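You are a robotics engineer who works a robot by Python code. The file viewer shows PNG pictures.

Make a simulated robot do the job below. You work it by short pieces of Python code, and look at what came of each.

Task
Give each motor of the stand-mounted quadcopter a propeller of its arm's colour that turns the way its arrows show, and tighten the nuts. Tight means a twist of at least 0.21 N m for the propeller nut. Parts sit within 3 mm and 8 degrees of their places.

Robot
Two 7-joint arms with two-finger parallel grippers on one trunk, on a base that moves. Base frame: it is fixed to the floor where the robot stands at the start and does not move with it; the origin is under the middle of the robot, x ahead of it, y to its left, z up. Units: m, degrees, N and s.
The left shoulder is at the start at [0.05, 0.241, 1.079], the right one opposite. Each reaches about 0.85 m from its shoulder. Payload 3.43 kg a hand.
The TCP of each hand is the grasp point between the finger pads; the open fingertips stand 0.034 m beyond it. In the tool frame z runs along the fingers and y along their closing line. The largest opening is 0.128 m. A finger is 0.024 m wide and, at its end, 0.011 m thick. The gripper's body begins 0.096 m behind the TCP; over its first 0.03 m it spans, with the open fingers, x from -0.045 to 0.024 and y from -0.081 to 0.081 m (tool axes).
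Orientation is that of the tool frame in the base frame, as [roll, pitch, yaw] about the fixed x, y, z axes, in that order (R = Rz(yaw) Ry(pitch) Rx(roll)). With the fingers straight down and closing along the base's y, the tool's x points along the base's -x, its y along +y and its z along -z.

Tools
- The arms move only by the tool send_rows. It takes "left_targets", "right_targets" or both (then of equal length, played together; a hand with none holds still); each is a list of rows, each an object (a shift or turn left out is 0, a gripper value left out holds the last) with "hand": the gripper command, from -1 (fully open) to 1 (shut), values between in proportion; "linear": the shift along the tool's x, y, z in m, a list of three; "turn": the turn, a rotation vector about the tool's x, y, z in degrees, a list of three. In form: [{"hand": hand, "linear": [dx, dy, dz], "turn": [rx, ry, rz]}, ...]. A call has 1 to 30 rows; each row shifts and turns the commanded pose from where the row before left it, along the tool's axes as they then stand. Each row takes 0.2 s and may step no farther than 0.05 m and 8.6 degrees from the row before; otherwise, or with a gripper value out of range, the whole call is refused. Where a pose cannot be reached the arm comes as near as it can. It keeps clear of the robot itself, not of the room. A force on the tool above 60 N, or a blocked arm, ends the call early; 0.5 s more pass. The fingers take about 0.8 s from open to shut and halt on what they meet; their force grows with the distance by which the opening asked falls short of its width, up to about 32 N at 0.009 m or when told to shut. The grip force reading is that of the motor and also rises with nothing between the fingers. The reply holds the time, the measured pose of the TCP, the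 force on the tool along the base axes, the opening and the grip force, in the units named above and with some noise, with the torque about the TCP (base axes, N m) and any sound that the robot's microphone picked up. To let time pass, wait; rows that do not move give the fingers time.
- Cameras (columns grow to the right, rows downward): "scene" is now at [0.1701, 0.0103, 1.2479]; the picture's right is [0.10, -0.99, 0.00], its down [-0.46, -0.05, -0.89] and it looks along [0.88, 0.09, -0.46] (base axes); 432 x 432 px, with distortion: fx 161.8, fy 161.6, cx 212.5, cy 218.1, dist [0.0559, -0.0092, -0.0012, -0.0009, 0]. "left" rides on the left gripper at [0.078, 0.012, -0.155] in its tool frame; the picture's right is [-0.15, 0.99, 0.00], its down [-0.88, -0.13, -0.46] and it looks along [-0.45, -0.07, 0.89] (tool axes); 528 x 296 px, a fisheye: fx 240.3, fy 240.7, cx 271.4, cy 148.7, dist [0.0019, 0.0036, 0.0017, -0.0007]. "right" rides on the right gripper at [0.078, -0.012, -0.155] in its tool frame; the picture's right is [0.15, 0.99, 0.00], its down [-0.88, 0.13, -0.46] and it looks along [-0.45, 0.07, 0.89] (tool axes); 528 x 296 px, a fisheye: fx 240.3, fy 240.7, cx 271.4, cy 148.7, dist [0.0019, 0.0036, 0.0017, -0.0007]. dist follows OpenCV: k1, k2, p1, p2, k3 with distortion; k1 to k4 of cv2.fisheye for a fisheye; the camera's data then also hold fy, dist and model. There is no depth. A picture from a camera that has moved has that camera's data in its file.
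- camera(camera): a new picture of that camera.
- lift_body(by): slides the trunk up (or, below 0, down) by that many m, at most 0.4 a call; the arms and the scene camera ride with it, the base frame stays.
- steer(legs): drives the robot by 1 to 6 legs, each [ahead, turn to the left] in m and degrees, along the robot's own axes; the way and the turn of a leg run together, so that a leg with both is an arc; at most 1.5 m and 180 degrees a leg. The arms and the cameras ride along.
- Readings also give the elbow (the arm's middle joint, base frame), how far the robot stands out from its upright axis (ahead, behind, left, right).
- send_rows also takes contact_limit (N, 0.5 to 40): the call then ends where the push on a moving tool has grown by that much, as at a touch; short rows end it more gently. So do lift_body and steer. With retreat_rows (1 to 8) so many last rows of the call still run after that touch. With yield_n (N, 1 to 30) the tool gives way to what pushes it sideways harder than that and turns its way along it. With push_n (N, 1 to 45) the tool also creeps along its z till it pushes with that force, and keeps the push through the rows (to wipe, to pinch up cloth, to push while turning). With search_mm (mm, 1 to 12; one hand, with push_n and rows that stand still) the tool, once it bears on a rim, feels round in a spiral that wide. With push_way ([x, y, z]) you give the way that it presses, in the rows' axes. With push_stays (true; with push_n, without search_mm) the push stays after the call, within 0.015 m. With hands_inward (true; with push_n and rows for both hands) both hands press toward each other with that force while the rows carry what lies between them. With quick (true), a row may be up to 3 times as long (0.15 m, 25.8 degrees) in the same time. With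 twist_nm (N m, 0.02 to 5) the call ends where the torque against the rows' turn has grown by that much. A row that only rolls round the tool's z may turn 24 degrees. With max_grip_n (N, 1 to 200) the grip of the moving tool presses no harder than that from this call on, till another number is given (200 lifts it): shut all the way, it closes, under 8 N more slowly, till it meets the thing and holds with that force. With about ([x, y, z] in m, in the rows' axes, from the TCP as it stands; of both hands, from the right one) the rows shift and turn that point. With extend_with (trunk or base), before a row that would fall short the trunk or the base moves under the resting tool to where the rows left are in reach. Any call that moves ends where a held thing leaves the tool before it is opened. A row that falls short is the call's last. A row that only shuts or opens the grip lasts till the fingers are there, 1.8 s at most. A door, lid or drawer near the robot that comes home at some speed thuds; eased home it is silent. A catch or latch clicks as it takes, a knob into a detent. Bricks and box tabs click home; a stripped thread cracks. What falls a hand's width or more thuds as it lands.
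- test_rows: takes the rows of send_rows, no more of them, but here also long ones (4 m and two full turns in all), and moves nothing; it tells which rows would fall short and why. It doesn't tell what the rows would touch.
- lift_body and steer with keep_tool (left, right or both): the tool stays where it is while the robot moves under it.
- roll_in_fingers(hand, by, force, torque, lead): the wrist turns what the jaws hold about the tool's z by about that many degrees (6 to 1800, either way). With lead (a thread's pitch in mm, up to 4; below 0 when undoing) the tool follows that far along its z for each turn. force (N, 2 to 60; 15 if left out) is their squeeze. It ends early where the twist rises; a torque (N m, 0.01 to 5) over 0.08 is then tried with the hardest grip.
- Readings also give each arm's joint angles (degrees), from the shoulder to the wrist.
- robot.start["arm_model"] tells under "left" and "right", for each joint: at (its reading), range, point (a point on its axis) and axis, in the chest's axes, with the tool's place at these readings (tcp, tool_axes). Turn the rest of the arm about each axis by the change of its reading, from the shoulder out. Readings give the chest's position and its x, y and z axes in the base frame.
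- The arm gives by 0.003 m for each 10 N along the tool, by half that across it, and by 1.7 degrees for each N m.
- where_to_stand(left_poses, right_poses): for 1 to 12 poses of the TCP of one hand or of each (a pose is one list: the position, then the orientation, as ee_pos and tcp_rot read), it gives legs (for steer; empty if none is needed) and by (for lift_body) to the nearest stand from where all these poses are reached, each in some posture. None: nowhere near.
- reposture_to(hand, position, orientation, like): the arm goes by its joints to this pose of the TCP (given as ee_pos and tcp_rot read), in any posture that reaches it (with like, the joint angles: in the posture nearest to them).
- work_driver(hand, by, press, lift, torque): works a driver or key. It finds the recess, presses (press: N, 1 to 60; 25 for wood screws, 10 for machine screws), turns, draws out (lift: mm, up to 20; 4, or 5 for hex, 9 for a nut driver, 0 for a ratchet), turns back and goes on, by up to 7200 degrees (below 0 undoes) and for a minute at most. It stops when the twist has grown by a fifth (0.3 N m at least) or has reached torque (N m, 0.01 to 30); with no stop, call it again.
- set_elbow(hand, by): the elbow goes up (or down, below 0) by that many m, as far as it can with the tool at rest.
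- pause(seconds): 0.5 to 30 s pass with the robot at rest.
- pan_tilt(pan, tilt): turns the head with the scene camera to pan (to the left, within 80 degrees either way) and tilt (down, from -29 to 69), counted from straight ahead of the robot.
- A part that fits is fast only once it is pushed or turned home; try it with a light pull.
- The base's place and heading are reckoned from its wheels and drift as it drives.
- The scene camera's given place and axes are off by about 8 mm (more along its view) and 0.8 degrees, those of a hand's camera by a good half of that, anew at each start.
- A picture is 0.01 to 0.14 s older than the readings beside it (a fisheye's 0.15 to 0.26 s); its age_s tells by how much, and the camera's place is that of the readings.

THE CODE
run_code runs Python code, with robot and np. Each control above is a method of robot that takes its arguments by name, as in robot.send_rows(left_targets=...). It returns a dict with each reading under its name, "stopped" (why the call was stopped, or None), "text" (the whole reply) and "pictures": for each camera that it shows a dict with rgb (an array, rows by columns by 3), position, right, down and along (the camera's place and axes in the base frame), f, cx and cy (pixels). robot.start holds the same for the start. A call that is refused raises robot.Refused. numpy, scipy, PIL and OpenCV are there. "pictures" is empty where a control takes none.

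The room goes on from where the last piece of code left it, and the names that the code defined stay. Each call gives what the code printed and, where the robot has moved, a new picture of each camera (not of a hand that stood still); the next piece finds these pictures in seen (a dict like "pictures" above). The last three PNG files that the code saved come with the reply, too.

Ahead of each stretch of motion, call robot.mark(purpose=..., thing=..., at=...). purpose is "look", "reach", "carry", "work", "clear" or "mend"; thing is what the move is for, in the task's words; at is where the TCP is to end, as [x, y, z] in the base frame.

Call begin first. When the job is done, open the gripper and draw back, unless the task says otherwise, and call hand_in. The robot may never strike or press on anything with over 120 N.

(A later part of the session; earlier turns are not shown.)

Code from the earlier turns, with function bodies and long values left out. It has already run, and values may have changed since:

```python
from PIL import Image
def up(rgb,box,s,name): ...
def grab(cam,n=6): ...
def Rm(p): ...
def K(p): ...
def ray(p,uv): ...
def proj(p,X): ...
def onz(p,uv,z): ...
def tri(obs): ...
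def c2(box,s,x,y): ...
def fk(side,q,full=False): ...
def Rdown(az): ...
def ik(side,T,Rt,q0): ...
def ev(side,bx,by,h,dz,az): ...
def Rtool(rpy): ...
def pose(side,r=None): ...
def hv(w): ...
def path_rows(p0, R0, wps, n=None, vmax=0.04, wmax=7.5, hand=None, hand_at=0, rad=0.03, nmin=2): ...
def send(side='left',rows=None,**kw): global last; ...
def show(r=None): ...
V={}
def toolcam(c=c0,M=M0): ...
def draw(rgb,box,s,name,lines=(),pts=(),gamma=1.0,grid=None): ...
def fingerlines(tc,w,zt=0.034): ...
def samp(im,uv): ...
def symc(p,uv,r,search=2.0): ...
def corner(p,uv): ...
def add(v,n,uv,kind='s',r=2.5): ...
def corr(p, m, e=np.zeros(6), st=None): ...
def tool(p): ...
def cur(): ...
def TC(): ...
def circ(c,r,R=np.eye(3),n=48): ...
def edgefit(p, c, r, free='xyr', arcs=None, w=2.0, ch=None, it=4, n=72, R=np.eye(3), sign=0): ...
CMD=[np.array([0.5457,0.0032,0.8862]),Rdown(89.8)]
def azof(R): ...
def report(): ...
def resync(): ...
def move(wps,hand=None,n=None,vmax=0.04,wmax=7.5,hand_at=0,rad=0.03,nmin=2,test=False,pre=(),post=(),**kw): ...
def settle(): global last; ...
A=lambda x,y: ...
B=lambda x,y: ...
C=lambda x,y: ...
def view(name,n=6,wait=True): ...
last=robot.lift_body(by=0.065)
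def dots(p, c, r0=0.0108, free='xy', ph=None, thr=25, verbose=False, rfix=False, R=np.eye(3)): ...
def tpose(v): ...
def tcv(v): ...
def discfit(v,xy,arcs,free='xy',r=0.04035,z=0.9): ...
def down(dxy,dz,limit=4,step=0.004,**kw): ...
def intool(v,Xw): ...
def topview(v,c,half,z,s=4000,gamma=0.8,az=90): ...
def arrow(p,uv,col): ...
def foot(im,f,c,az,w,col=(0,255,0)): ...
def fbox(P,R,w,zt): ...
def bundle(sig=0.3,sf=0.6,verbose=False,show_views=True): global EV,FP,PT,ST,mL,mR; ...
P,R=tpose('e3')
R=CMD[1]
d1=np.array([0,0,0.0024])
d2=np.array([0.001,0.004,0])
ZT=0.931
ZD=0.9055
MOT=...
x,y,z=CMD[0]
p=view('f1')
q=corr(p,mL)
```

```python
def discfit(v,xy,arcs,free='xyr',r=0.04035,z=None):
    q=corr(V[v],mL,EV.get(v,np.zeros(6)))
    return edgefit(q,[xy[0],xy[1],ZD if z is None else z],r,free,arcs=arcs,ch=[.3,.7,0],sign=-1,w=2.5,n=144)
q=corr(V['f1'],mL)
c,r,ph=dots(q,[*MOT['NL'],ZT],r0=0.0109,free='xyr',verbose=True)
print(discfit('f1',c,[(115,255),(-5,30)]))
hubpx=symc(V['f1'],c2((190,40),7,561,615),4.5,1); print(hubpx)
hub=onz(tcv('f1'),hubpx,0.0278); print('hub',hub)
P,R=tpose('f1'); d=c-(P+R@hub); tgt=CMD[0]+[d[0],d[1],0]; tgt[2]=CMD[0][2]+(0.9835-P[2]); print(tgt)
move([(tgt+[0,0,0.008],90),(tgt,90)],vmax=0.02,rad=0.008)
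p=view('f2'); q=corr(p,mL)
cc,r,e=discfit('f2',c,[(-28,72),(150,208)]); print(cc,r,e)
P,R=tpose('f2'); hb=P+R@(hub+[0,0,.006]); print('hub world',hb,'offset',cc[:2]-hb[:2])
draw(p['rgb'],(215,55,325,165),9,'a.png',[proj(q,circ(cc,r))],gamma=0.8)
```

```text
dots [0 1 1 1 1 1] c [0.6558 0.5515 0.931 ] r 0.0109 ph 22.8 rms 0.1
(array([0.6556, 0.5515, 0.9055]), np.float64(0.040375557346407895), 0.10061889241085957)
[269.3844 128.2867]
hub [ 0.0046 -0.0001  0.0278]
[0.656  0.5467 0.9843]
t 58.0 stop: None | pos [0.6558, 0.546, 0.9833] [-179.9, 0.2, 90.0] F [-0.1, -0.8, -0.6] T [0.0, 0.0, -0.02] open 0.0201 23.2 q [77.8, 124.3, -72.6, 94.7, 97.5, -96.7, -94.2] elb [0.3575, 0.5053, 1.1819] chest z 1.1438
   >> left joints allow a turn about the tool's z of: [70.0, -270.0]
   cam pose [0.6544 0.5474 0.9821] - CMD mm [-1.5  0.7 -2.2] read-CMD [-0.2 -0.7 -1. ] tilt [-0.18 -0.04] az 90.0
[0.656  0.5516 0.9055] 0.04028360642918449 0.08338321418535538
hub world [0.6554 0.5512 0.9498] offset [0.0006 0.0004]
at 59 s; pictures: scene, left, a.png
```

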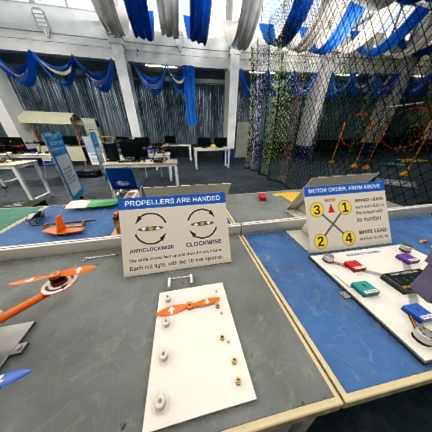

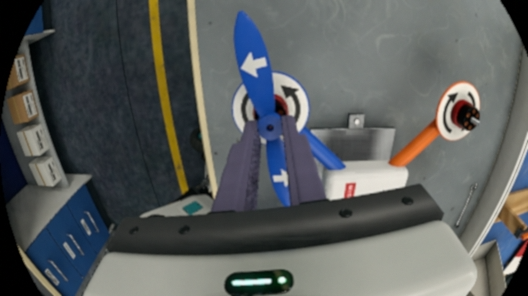

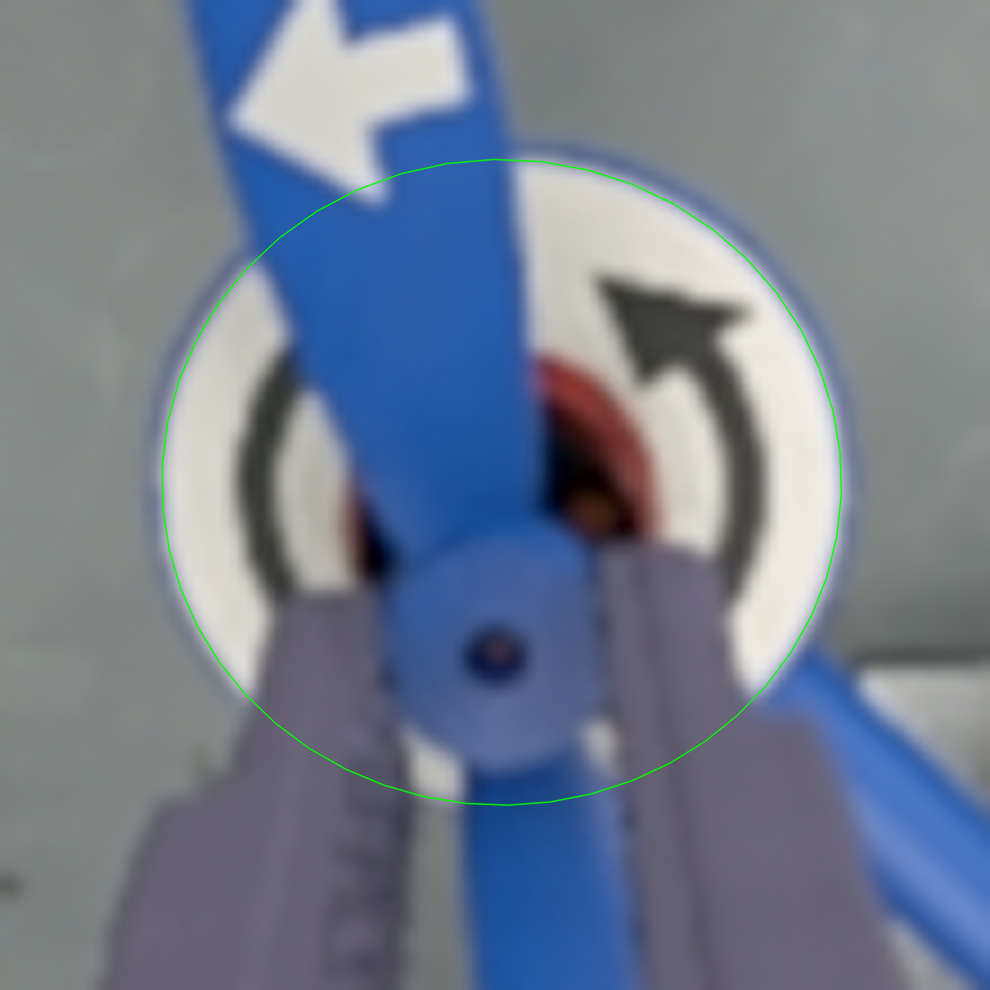

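```python
down([0.0005,-0.0003],0.021,limit=6)
p=view('f3'); show()
draw(p['rgb'],(215,55,325,165),9,'a.png',gamma=0.8)
```

```text
t 60.8 stop: stopped in row 7 (left hand): the force on the tool changed by as much as was asked; the commanded pose now lies on the row's line, as far along as the tool got | pos [0.656, 0.5468, 0.9669] [-179.9, 0.1, 90.0] F [0.2, -0.6, 3.5] T [0.03, 0.04, -0.01] open 0.0201 23.4 q [78.1, 124.6, -76.0, 95.5, 97.1, -93.6, -93.9] elb [0.3569, 0.5062, 1.1822] chest z 1.1438
   >> left joints allow a turn about the tool's z of: [70.0, -270.0]
   >> stopped in row 7 (left hand): the force on the tool changed by as much as was asked; the commanded pose now lies on the row's line, as far along as the tool got
   cam pose [0.6568 0.5454 0.9652] - CMD mm [ 0.3 -1.   1.9] read-CMD [-0.5  0.4  3.6] tilt [-0.06 -0.06] az 90.2
t 61.3 stop: None | pos [0.656, 0.5468, 0.9669] [-179.9, 0.1, 90.0] F [0.3, -0.4, 2.1] T [-0.01, -0.01, -0.04] open 0.0201 23.8 q [78.1, 124.6, -76.0, 95.5, 97.1, -93.6, -94.0] elb [0.3569, 0.5062, 1.1822] chest z 1.1438
at 61 s; pictures: scene, left, a.png
```

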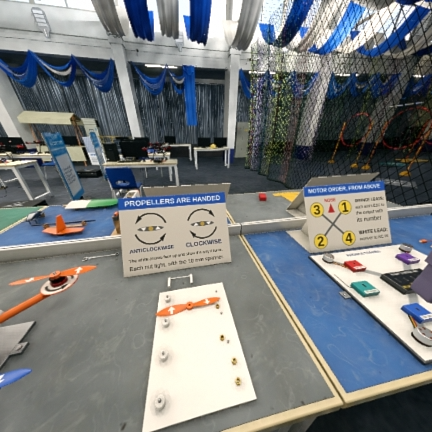

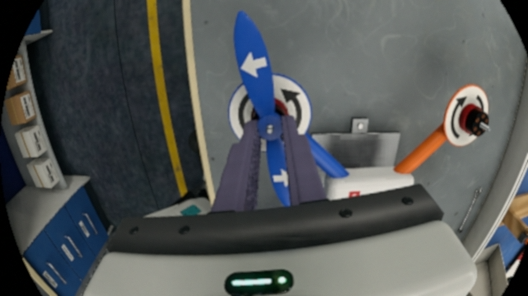

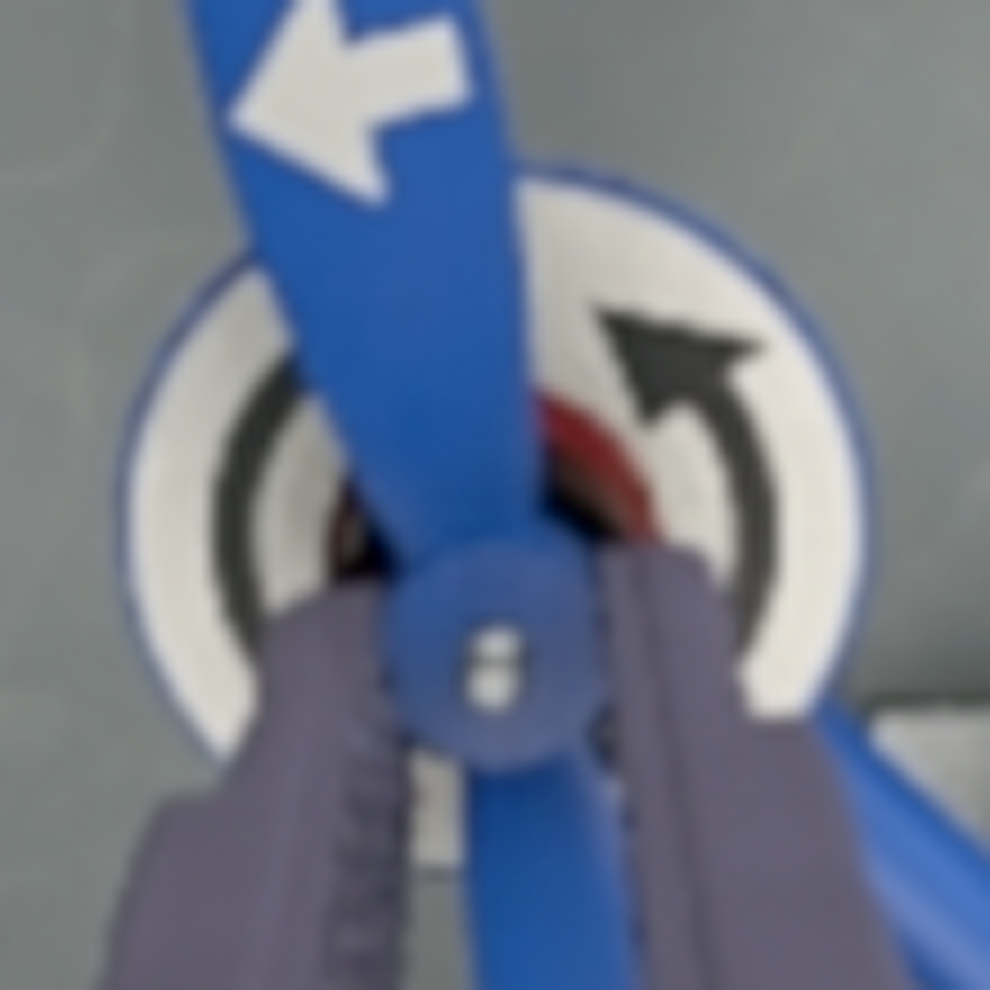

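```python
q=corr(V['e4'],mL); p4=onz(q,c2((200,10),5,634,826),0.8335); t4=onz(q,c2((200,10),5,622,291),0.830); az4=np.degrees(np.arctan2(*(t4-p4)[1::-1])); print(p4,t4,az4)
robot.mark(purpose="clear",thing="blue anticlockwise propeller",at=[CMD[0][0],CMD[0][1],1.0])
send('left',[dict(hand=hv(0.036))],max_grip_n=200)
view('f4',wait=False)
robot.mark(purpose="reach",thing="orange clockwise propeller",at=[p4[0],p4[1],0.861])
x,y,z=CMD[0]
move([([x,y,1.005],90),([0.71,0.30,1.005],90),([0.72,0.10,0.995],az4),([p4[0],p4[1],0.925],az4),([p4[0],p4[1],0.878],az4)],rad=0.03,vmax=0.042)
p=view('g1'); q=corr(p,mL)
draw(p['rgb'],(190,20,370,210),5,'a.png',fingerlines(TC(),last['left_opening']),[proj(q,p4)],gamma=0.8)
draw(V['f4']['rgb'],(215,55,325,165),7,'b.png',gamma=0.8)
```

```text
[ 0.7267 -0.0848  0.8335] [0.7313 0.017  0.83  ] 87.39983304748871
t 62.1 stop: None | pos [0.6545, 0.5466, 0.9642] [-179.9, 0.1, 90.0] F [0.0, 0.4, 0.7] T [-0.03, 0.0, -0.02] open 0.036 0.0 q [78.1, 124.6, -76.1, 95.6, 97.1, -93.4, -93.9] elb [0.3569, 0.5062, 1.1822] chest z 1.1437
   >> left joints allow a turn about the tool's z of: [70.0, -270.0]
t 66.6 stop: None | pos [0.7278, -0.0847, 0.8781] [-180.0, 0.1, 87.5] F [0.5, -0.3, -0.3] T [0.0, 0.02, 0.0] open 0.036 0.0 q [78.9, 30.0, -80.7, 95.5, 80.9, -94.4, -4.2] elb [0.701, 0.2162, 1.0953] chest z 1.1452
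   >> left joints allow a turn about the tool's z of: [160.0, -180.0]
   cam pose [ 0.7279 -0.0867  0.8778] - CMD mm [ 1.2 -1.9 -0.2] read-CMD [1.1 0.1 0.1] tilt [-0.09 -0.24] az 87.6
at 67 s; pictures: scene, left, a.png, b.png
```

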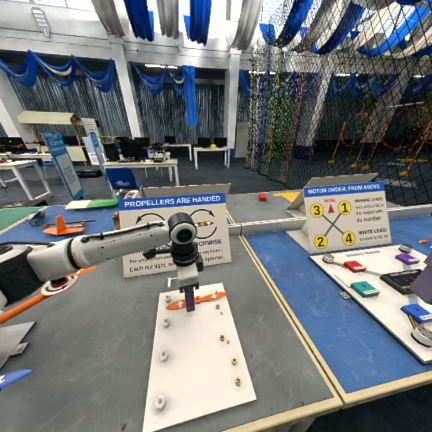

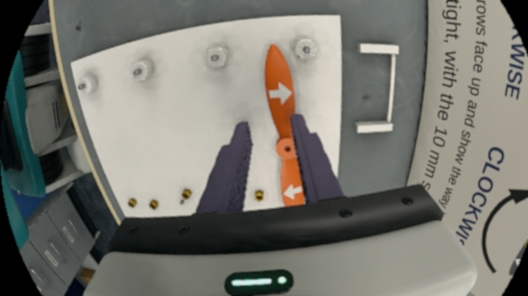

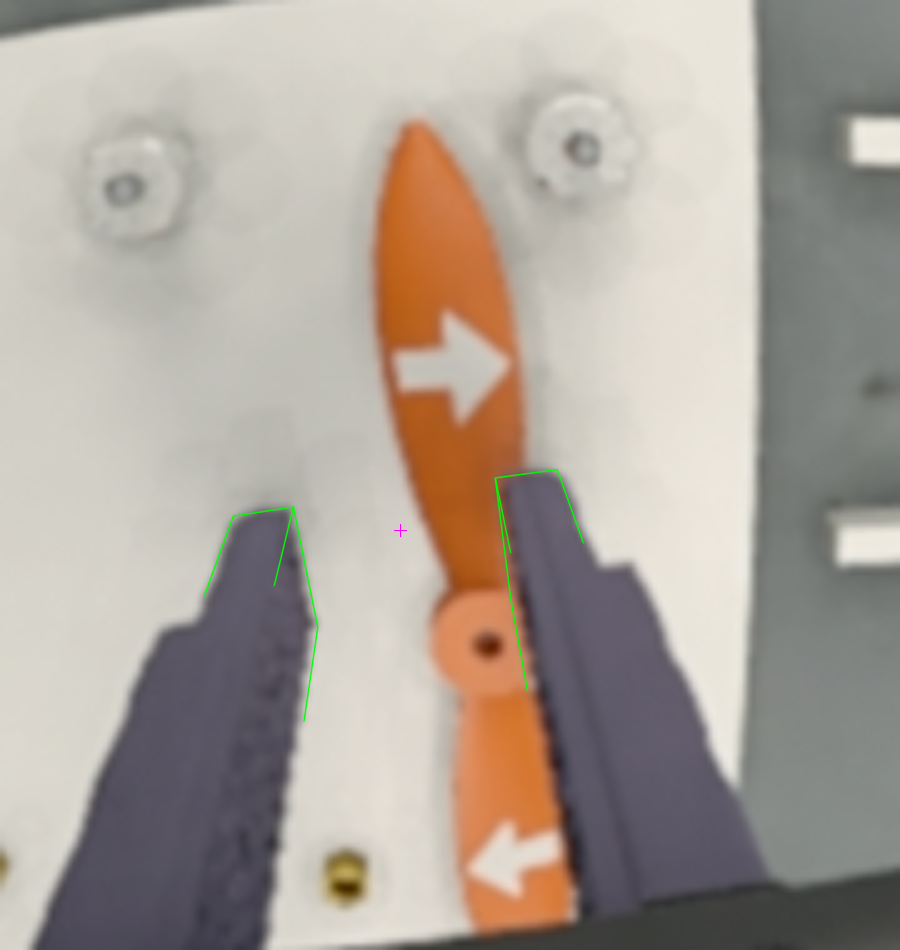

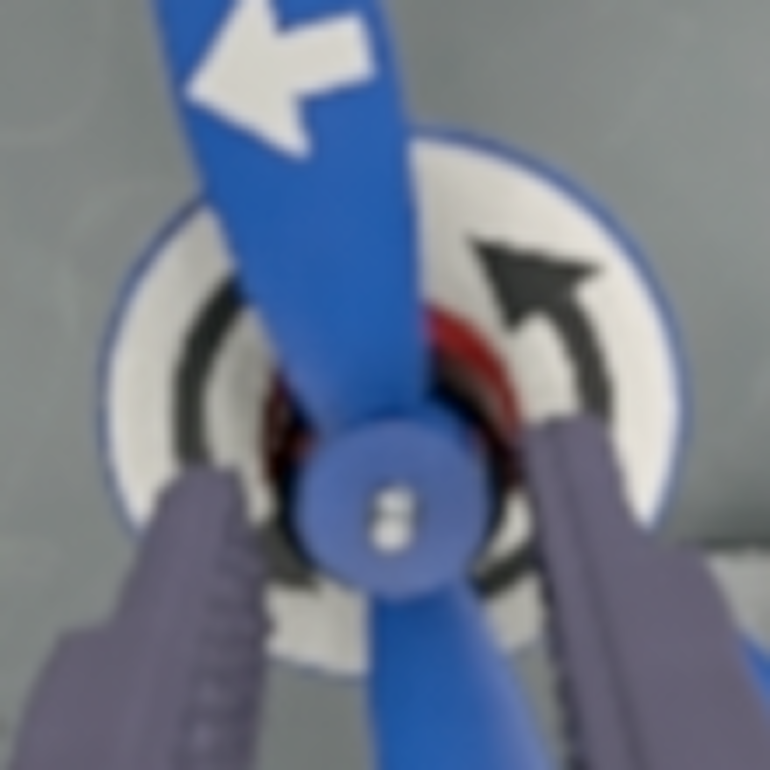

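```python
q=corr(V['g1'],mL); u=symc(V['g1'],c2((190,20),5,487,645),3,1)
p4=onz(q,u,0.8325); t4=onz(q,c2((190,20),5,415,119),0.830); az4=np.degrees(np.arctan2(*(t4-p4)[1::-1])); print(p4,t4,az4,np.linalg.norm(t4-p4))
print('N4',onz(q,symc(V['g1'],c2((190,20),5,346,877),4,1),0.829),PT['N4'])
P,R=tpose('g1'); d=p4-P
robot.mark(purpose="reach",thing="orange clockwise propeller",at=[p4[0],p4[1],0.861])
tgt=CMD[0]+[d[0],d[1],-0.005]
move([(tgt,az4)],vmax=0.015)
p=view('g2'); q=corr(p,mL)
u=symc(p,proj(q,p4),3,2); p4=onz(q,u,0.8325); print('hub in tool',intool('g2',p4),tpose('g2')[0])
draw(p['rgb'],(190,10,370,210),5,'a.png',fingerlines(TC(),last['left_opening']),[u],gamma=0.8)
```

```text
[ 0.739  -0.1126  0.8325] [ 0.7437 -0.0111  0.83  ] 87.32818970497883 0.10162311302139697
N4 [ 0.6982 -0.165   0.829 ] [ 0.6975 -0.1657  0.8306]
t 68.3 stop: None | pos [0.7385, -0.1121, 0.8715] [-180.0, 0.1, 87.5] F [-0.2, -0.5, 0.5] T [0.01, -0.01, -0.02] open 0.036 0.1 q [78.9, 24.9, -81.1, 88.0, 79.9, -93.6, -6.6] elb [0.698, 0.1885, 1.0871] chest z 1.1452
   >> left joints allow a turn about the tool's z of: [160.0, -180.0]
   cam pose [ 0.7385 -0.1116  0.8723] - CMD mm [ 0.1  0.7 -0.7] read-CMD [ 0.1  0.2 -1.5] tilt [-0.12 -0.07] az 87.5
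hub in tool [-0.0004 -0.0007  0.0399] [ 0.7384 -0.1119  0.8724]
at 69 s; pictures: scene, left, a.png
```

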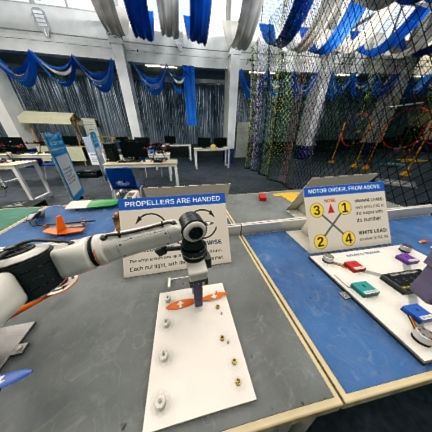

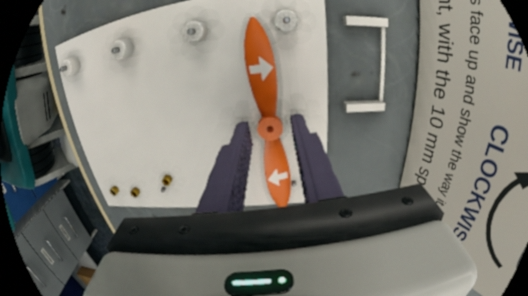

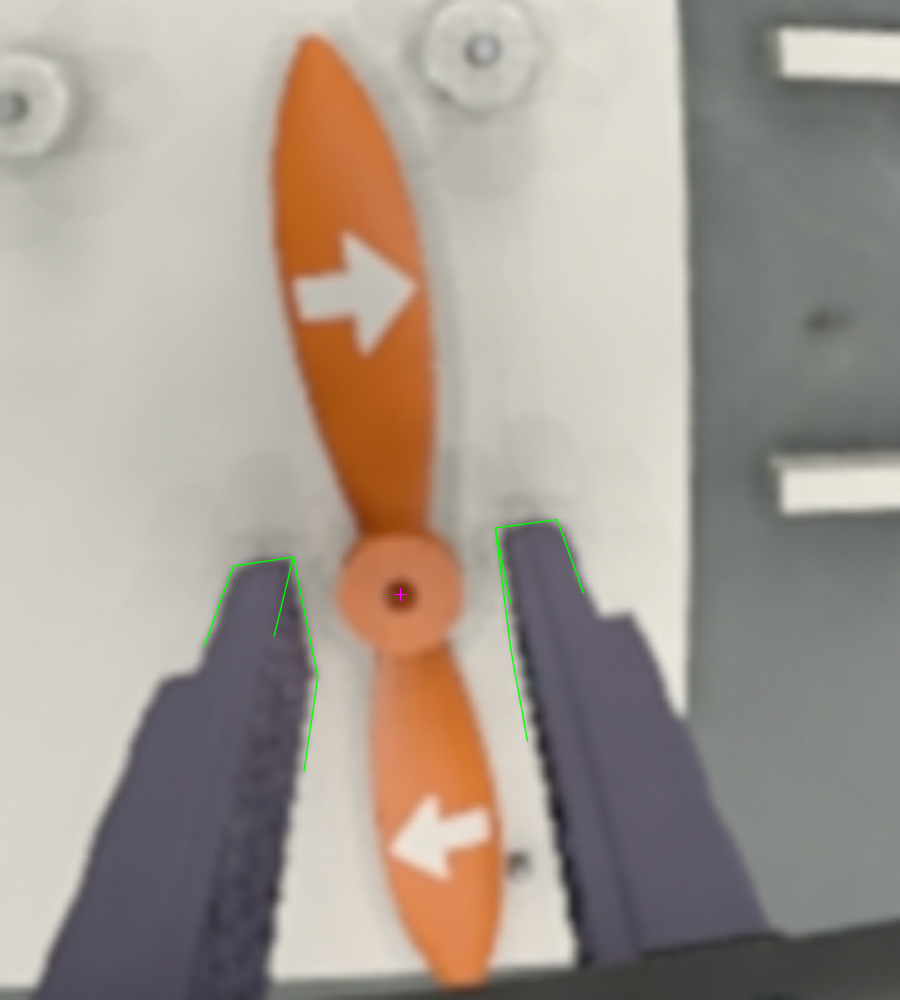

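```python
P,R=tpose('g2'); d=p4-P
move([(CMD[0]+[d[0],d[1],0.8612-P[2]],az4)],vmax=0.01,post=[dict(hand=1.0)],max_grip_n=28)
x,y,z=CMD[0]
W=[([x,y,0.925],az4),([0.76,0.06,1.005],90),([0.80,0.33,1.005],90),([0.876,0.503,1.0],90)]
move(W,test=True,rad=0.035)
move(W+[([0.9044,0.522,0.99],90),([0.9044,0.522,0.962],90)],test=True,rad=0.01);
```

```text
t 70.8 stop: None | pos [0.738, -0.1128, 0.8619] [-180.0, 0.2, 87.5] F [-0.4, 0.1, 0.3] T [0.01, 0.0, 0.02] open 0.0202 24.9 q [77.8, 24.6, -81.6, 87.7, 78.9, -92.6, -6.6] elb [0.6964, 0.1862, 1.0857] chest z 1.1452
   >> left joints allow a turn about the tool's z of: [160.0, -180.0]
   cam pose [ 0.7374 -0.114   0.8605] - CMD mm [-0.3 -1.3 -1.3] read-CMD [ 0.3 -0.   0.1] tilt [-0.15 -0.19] az 87.5
20 every row is in reach
22 every row is in reach
at 71 s; pictures: scene, left
```

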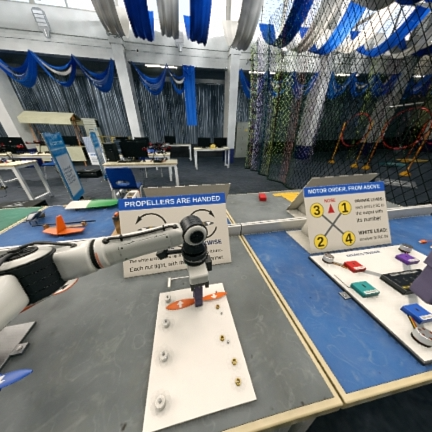

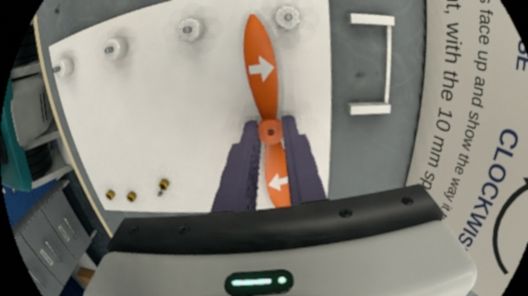

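```python
robot.mark(purpose="carry",thing="orange clockwise propeller",at=[0.9044,0.522,0.966])
move(W,rad=0.035)
p=view('h1'); q=corr(p,mL)
c,r,ph=dots(q,[*MOT['FL'],ZT],r0=0.0109,free='xyr',verbose=True)
print(discfit('h1',c,[(-70,100)]))
draw(p['rgb'],(220,40,380,180),7,'a.png',[proj(q,circ([*c[:2],ZD],0.0405))],[proj(q,[c,[*c[:2],0.9455]])],gamma=0.8)
draw(p['rgb'],(250,110,295,155),20,'b.png',gamma=0.7)
```

```text
t 75.3 stop: None | pos [0.8769, 0.503, 0.9979] [-179.7, 0.0, 89.8] F [0.0, -0.7, 0.0] T [0.02, 0.02, -0.01] open 0.0202 25.2 q [89.7, 76.5, -66.0, 45.1, 72.7, -106.8, -100.2] elb [0.5986, 0.4338, 1.156] chest z 1.1471
   >> left joints allow a turn about the tool's z of: [70.0, -270.0]
   cam pose [0.8765 0.5025 0.9981] - CMD mm [ 0.5 -0.5 -1.9] read-CMD [ 0.9  0.  -2.1] tilt [-0.29 -0.06] az 90.0
dots [1 1 1 1 1 1] c [0.9043 0.522  0.931 ] r 0.01095 ph 23.4 rms 0.04
(array([0.904 , 0.5221, 0.9055]), np.float64(0.04090242379855467), 0.08639504859876565)
at 76 s; pictures: scene, left, a.png, b.png
```

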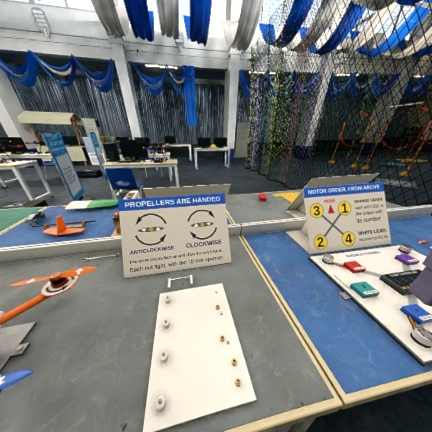

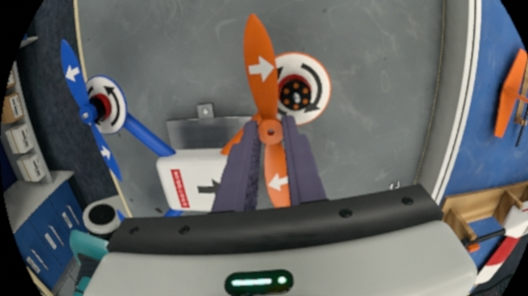

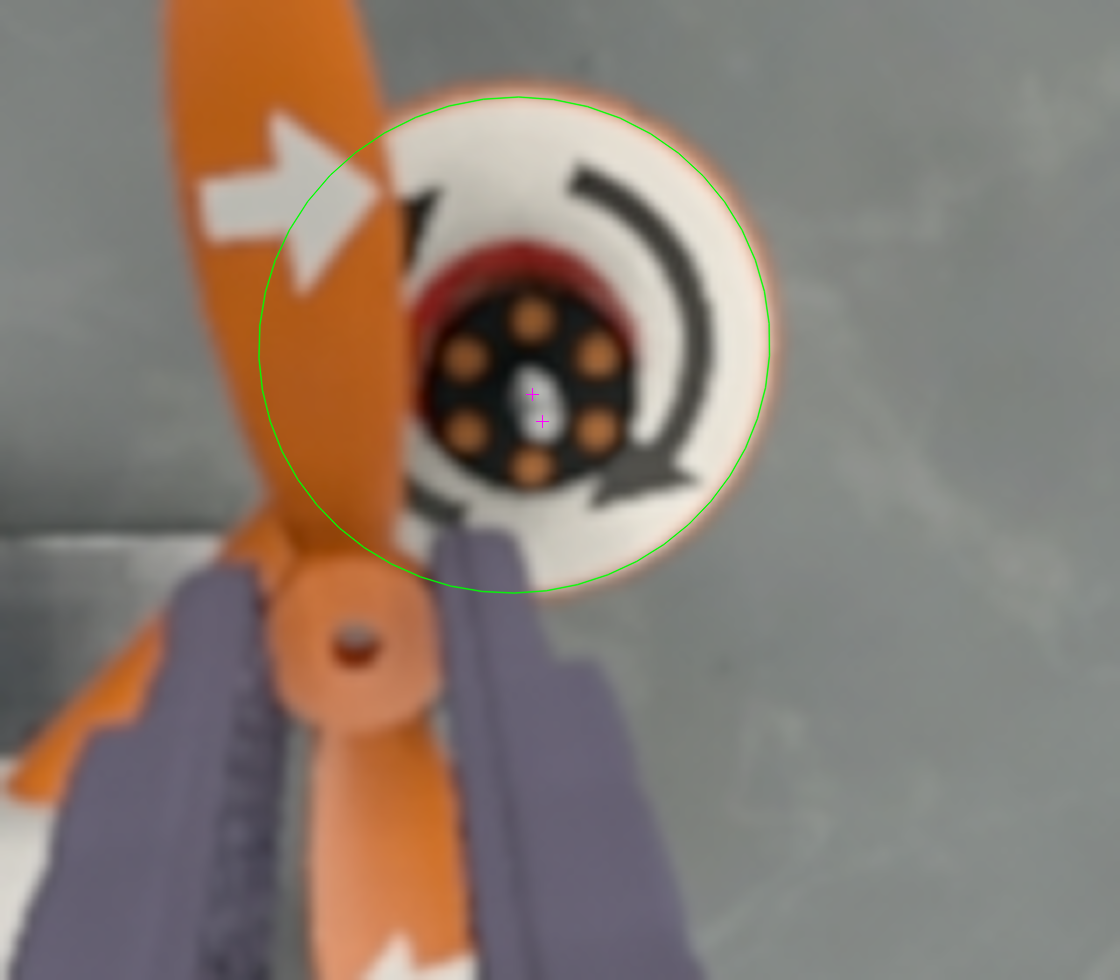

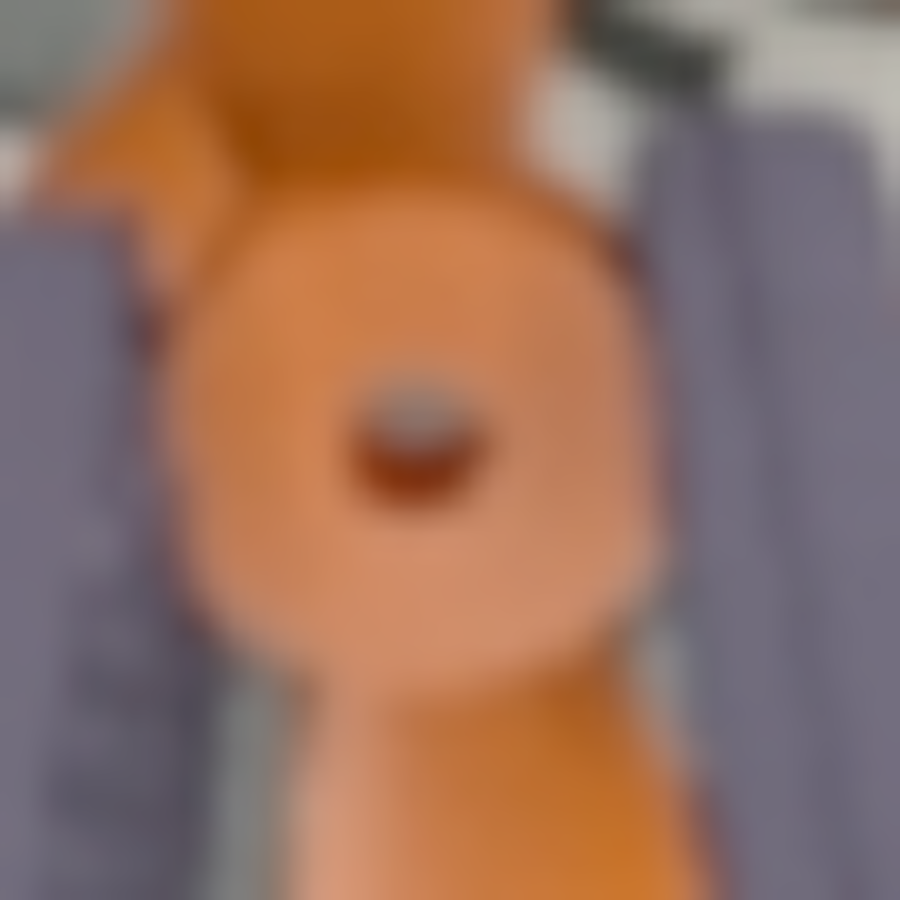

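```python
hubpx=c2((250,110),20,417,443)
hub=onz(tcv('h1'),hubpx,0.0283); print('hub',hub)
P,R=tpose('h1'); d=c-(P+R@hub); tgt=CMD[0]+[d[0],d[1],0]; tgt[2]=CMD[0][2]+(0.9845-P[2]); print(tgt)
move([(tgt+[0,0,0.008],90),(tgt,90)],vmax=0.02,rad=0.008)
p=view('h2'); q=corr(p,mL)
cc,r,e=discfit('h2',c,[(-28,72),(142,208)]); print(cc,r,e)
u=symc(p,hubpx,4.5,1); print(u,hubpx)
P,R=tpose('h2'); hb=P+R@(hub+[0,0,.006]); print('hub world',hb,'offset',cc[:2]-hb[:2])
draw(p['rgb'],(215,55,325,165),9,'a.png',[proj(q,circ(cc,r))],gamma=0.8)
```

```text
hub [0.0012 0.0002 0.0283]
[0.904  0.5211 0.9856]
t 77.2 stop: None | pos [0.9052, 0.5228, 0.9846] [-179.7, -0.1, 89.8] F [-0.2, -0.5, -0.2] T [0.01, 0.0, 0.04] open 0.0202 24.8 q [97.7, 61.8, -68.2, 13.7, 62.7, -100.4, -116.0] elb [0.647, 0.3762, 1.1733] chest z 1.1471
   >> left joints allow a turn about the tool's z of: [50.0, -280.0]
   cam pose [0.9053 0.5214 0.9828] - CMD mm [ 1.3  0.3 -2.7] read-CMD [ 1.2  1.7 -1. ] tilt [-0.25 -0.05] az 89.9
[0.9036 0.5223 0.9055] 0.040839546452949065 0.09008944428623472
[270.3043 131.6918] (270.35, 131.65)
hub world [0.9046 0.5226 0.9503] offset [-0.001  -0.0003]
at 78 s; pictures: scene, left, a.png
```

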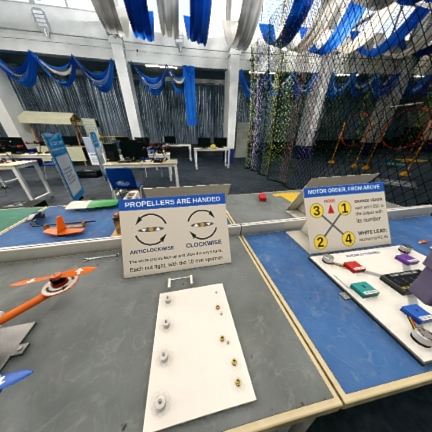

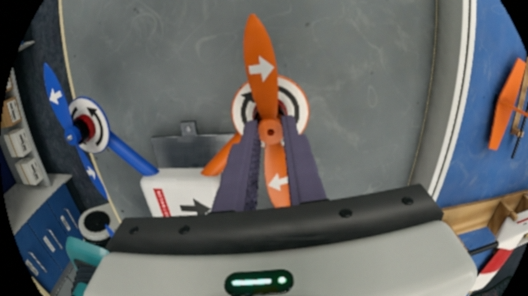

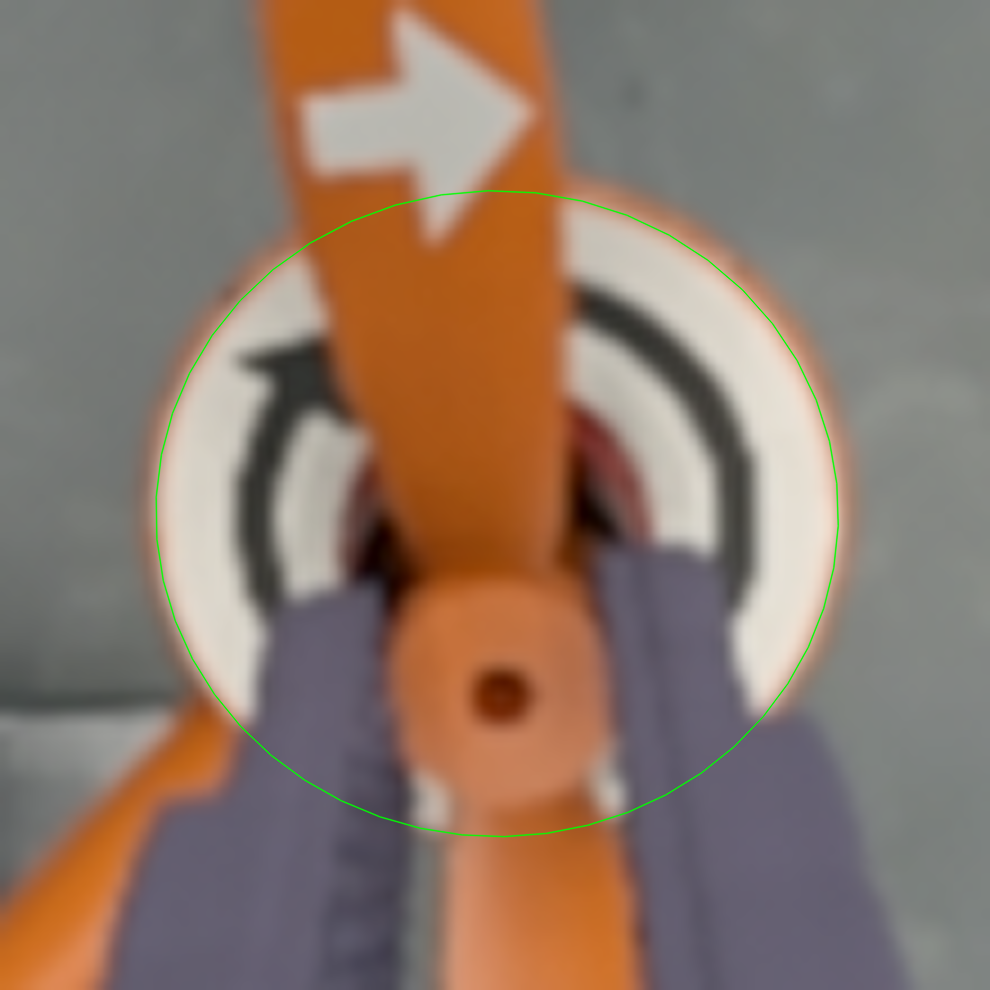

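```python
down([-0.0008,-0.0002],0.022,limit=6)
p=view('h3'); show()
draw(p['rgb'],(215,55,325,165),9,'a.png',gamma=0.8)
draw(V['g2']['rgb'],(100,165,190,210),14,'b.png',gamma=0.8)
```

```text
t 79.8 stop: stopped in row 7 (left hand): the force on the tool changed by as much as was asked; the commanded pose now lies on the row's line, as far along as the tool got | pos [0.9042, 0.5211, 0.9663] [-179.8, -0.1, 89.9] F [0.4, 0.0, 3.8] T [0.02, -0.01, 0.02] open 0.0202 25.2 q [91.8, 65.4, -65.8, 20.9, 65.9, -99.9, -112.5] elb [0.6386, 0.3917, 1.1602] chest z 1.1471
   >> left joints allow a turn about the tool's z of: [60.0, -280.0]
   >> stopped in row 7 (left hand): the force on the tool changed by as much as was asked; the commanded pose now lies on the row's line, as far along as the tool got
   cam pose [0.9035 0.5211 0.9651] - CMD mm [0.3 0.2 1.5] read-CMD [1.  0.2 2.7] tilt [-0.24 -0.02] az 89.9
t 80.3 stop: None | pos [0.9043, 0.5211, 0.9663] [-179.8, 0.0, 89.9] F [0.4, 0.6, 3.0] T [0.03, -0.06, 0.04] open 0.0202 25.0 q [91.8, 65.4, -65.8, 20.9, 65.9, -99.9, -112.6] elb [0.6386, 0.3917, 1.1602] chest z 1.1471
at 80 s; pictures: scene, left, a.png, b.png
```

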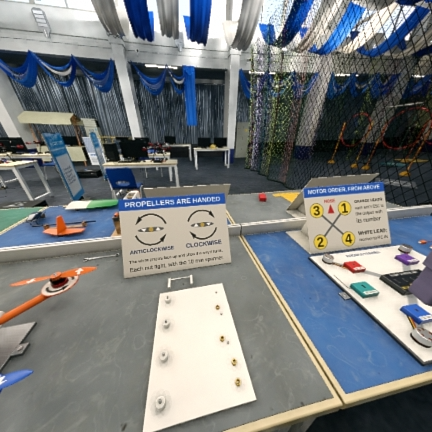

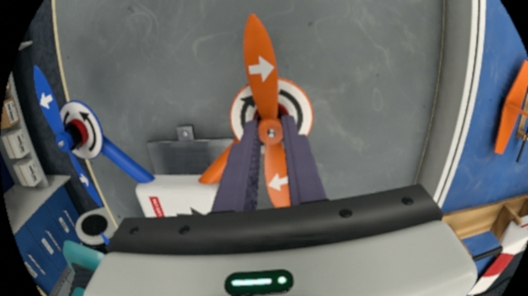

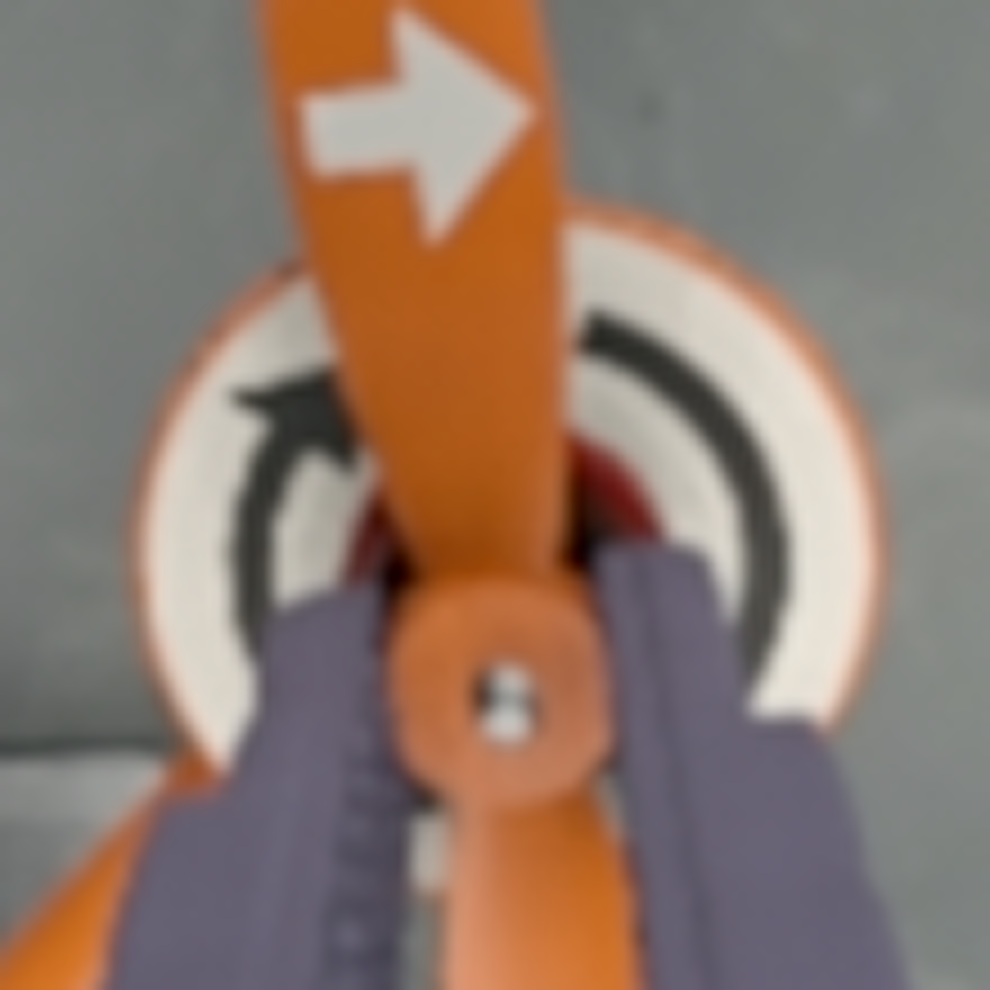

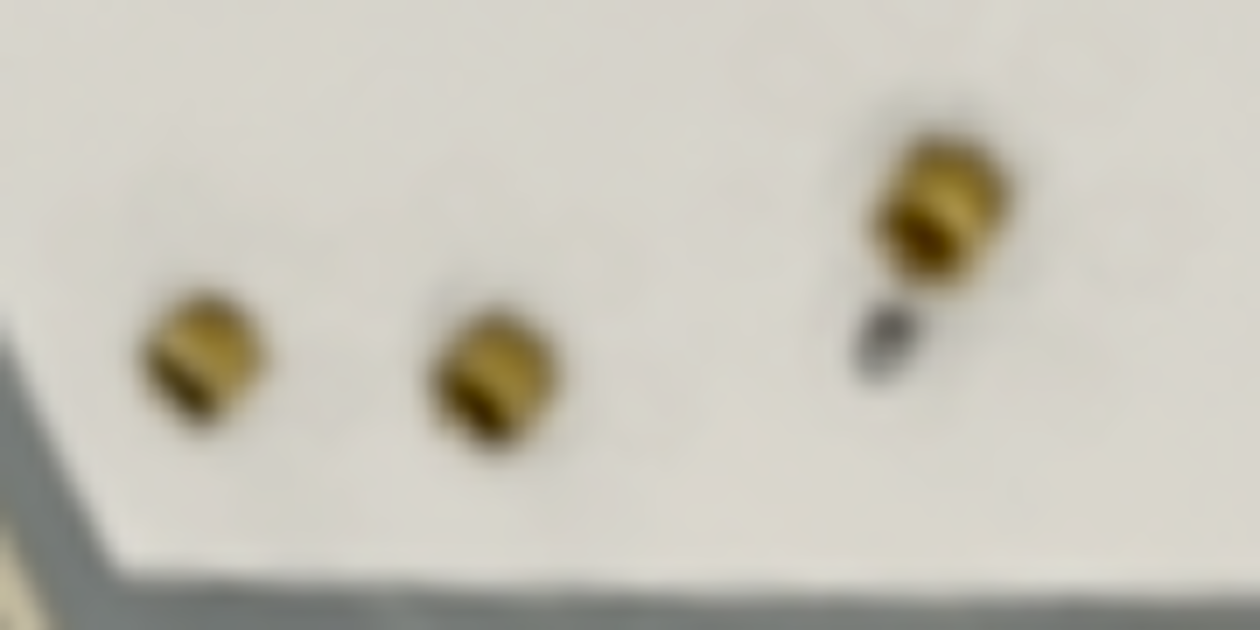

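```python
robot.mark(purpose="clear",thing="orange clockwise propeller",at=[CMD[0][0],CMD[0][1],1.0])
send('left',[dict(hand=hv(0.032))],max_grip_n=200)
view('h4',wait=False)
n4=PT['N4'].copy()
robot.mark(purpose="reach",thing="propeller nut",at=[n4[0],n4[1],0.862])
x,y,z=CMD[0]
move([([x-0.002,y-0.002,1.003],90),([0.78,0.28,1.005],120),([0.72,0.05,0.98],155),([n4[0],n4[1],0.915],180),([n4[0],n4[1],0.877],180)],hand=hv(0.026),hand_at=4,rad=0.03,vmax=0.042)
p=view('n1',10); q=corr(p,mL)
draw(p['rgb'],(230,85,320,160),12,'a.png',fingerlines(TC(),last['left_opening']),[proj(q,n4)],gamma=0.8)
draw(V['h4']['rgb'],(215,55,325,165),7,'b.png',gamma=0.8)
```

```text
t 81.4 stop: None | pos [0.9044, 0.5212, 0.9659] [-179.7, 0.0, 89.9] F [-0.2, 0.4, -1.2] T [-0.01, 0.01, 0.01] open 0.0323 0.1 q [91.7, 65.5, -65.8, 21.1, 66.0, -99.9, -112.4] elb [0.6373, 0.3944, 1.1561] chest z 1.1471
   >> left joints allow a turn about the tool's z of: [60.0, -280.0]
t 86.3 stop: None | pos [0.7001, -0.165, 0.8773] [180.0, -0.2, 179.9] F [0.0, 0.2, -0.6] T [-0.01, 0.01, 0.0] open 0.0263 0.0 q [78.7, 15.3, -81.1, 84.8, 78.8, -94.7, 92.1] elb [0.6901, 0.1328, 1.0916] chest z 1.1503
   >> left joints allow a turn about the tool's z of: [260.0, -80.0]
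   cam pose [ 0.6997 -0.1642  0.8779] - CMD mm [2.2 1.6 0.9] read-CMD [2.6 0.7 0.3] tilt [-0.26  0.03] az 179.9
at 87 s; pictures: scene, left, a.png, b.png
```

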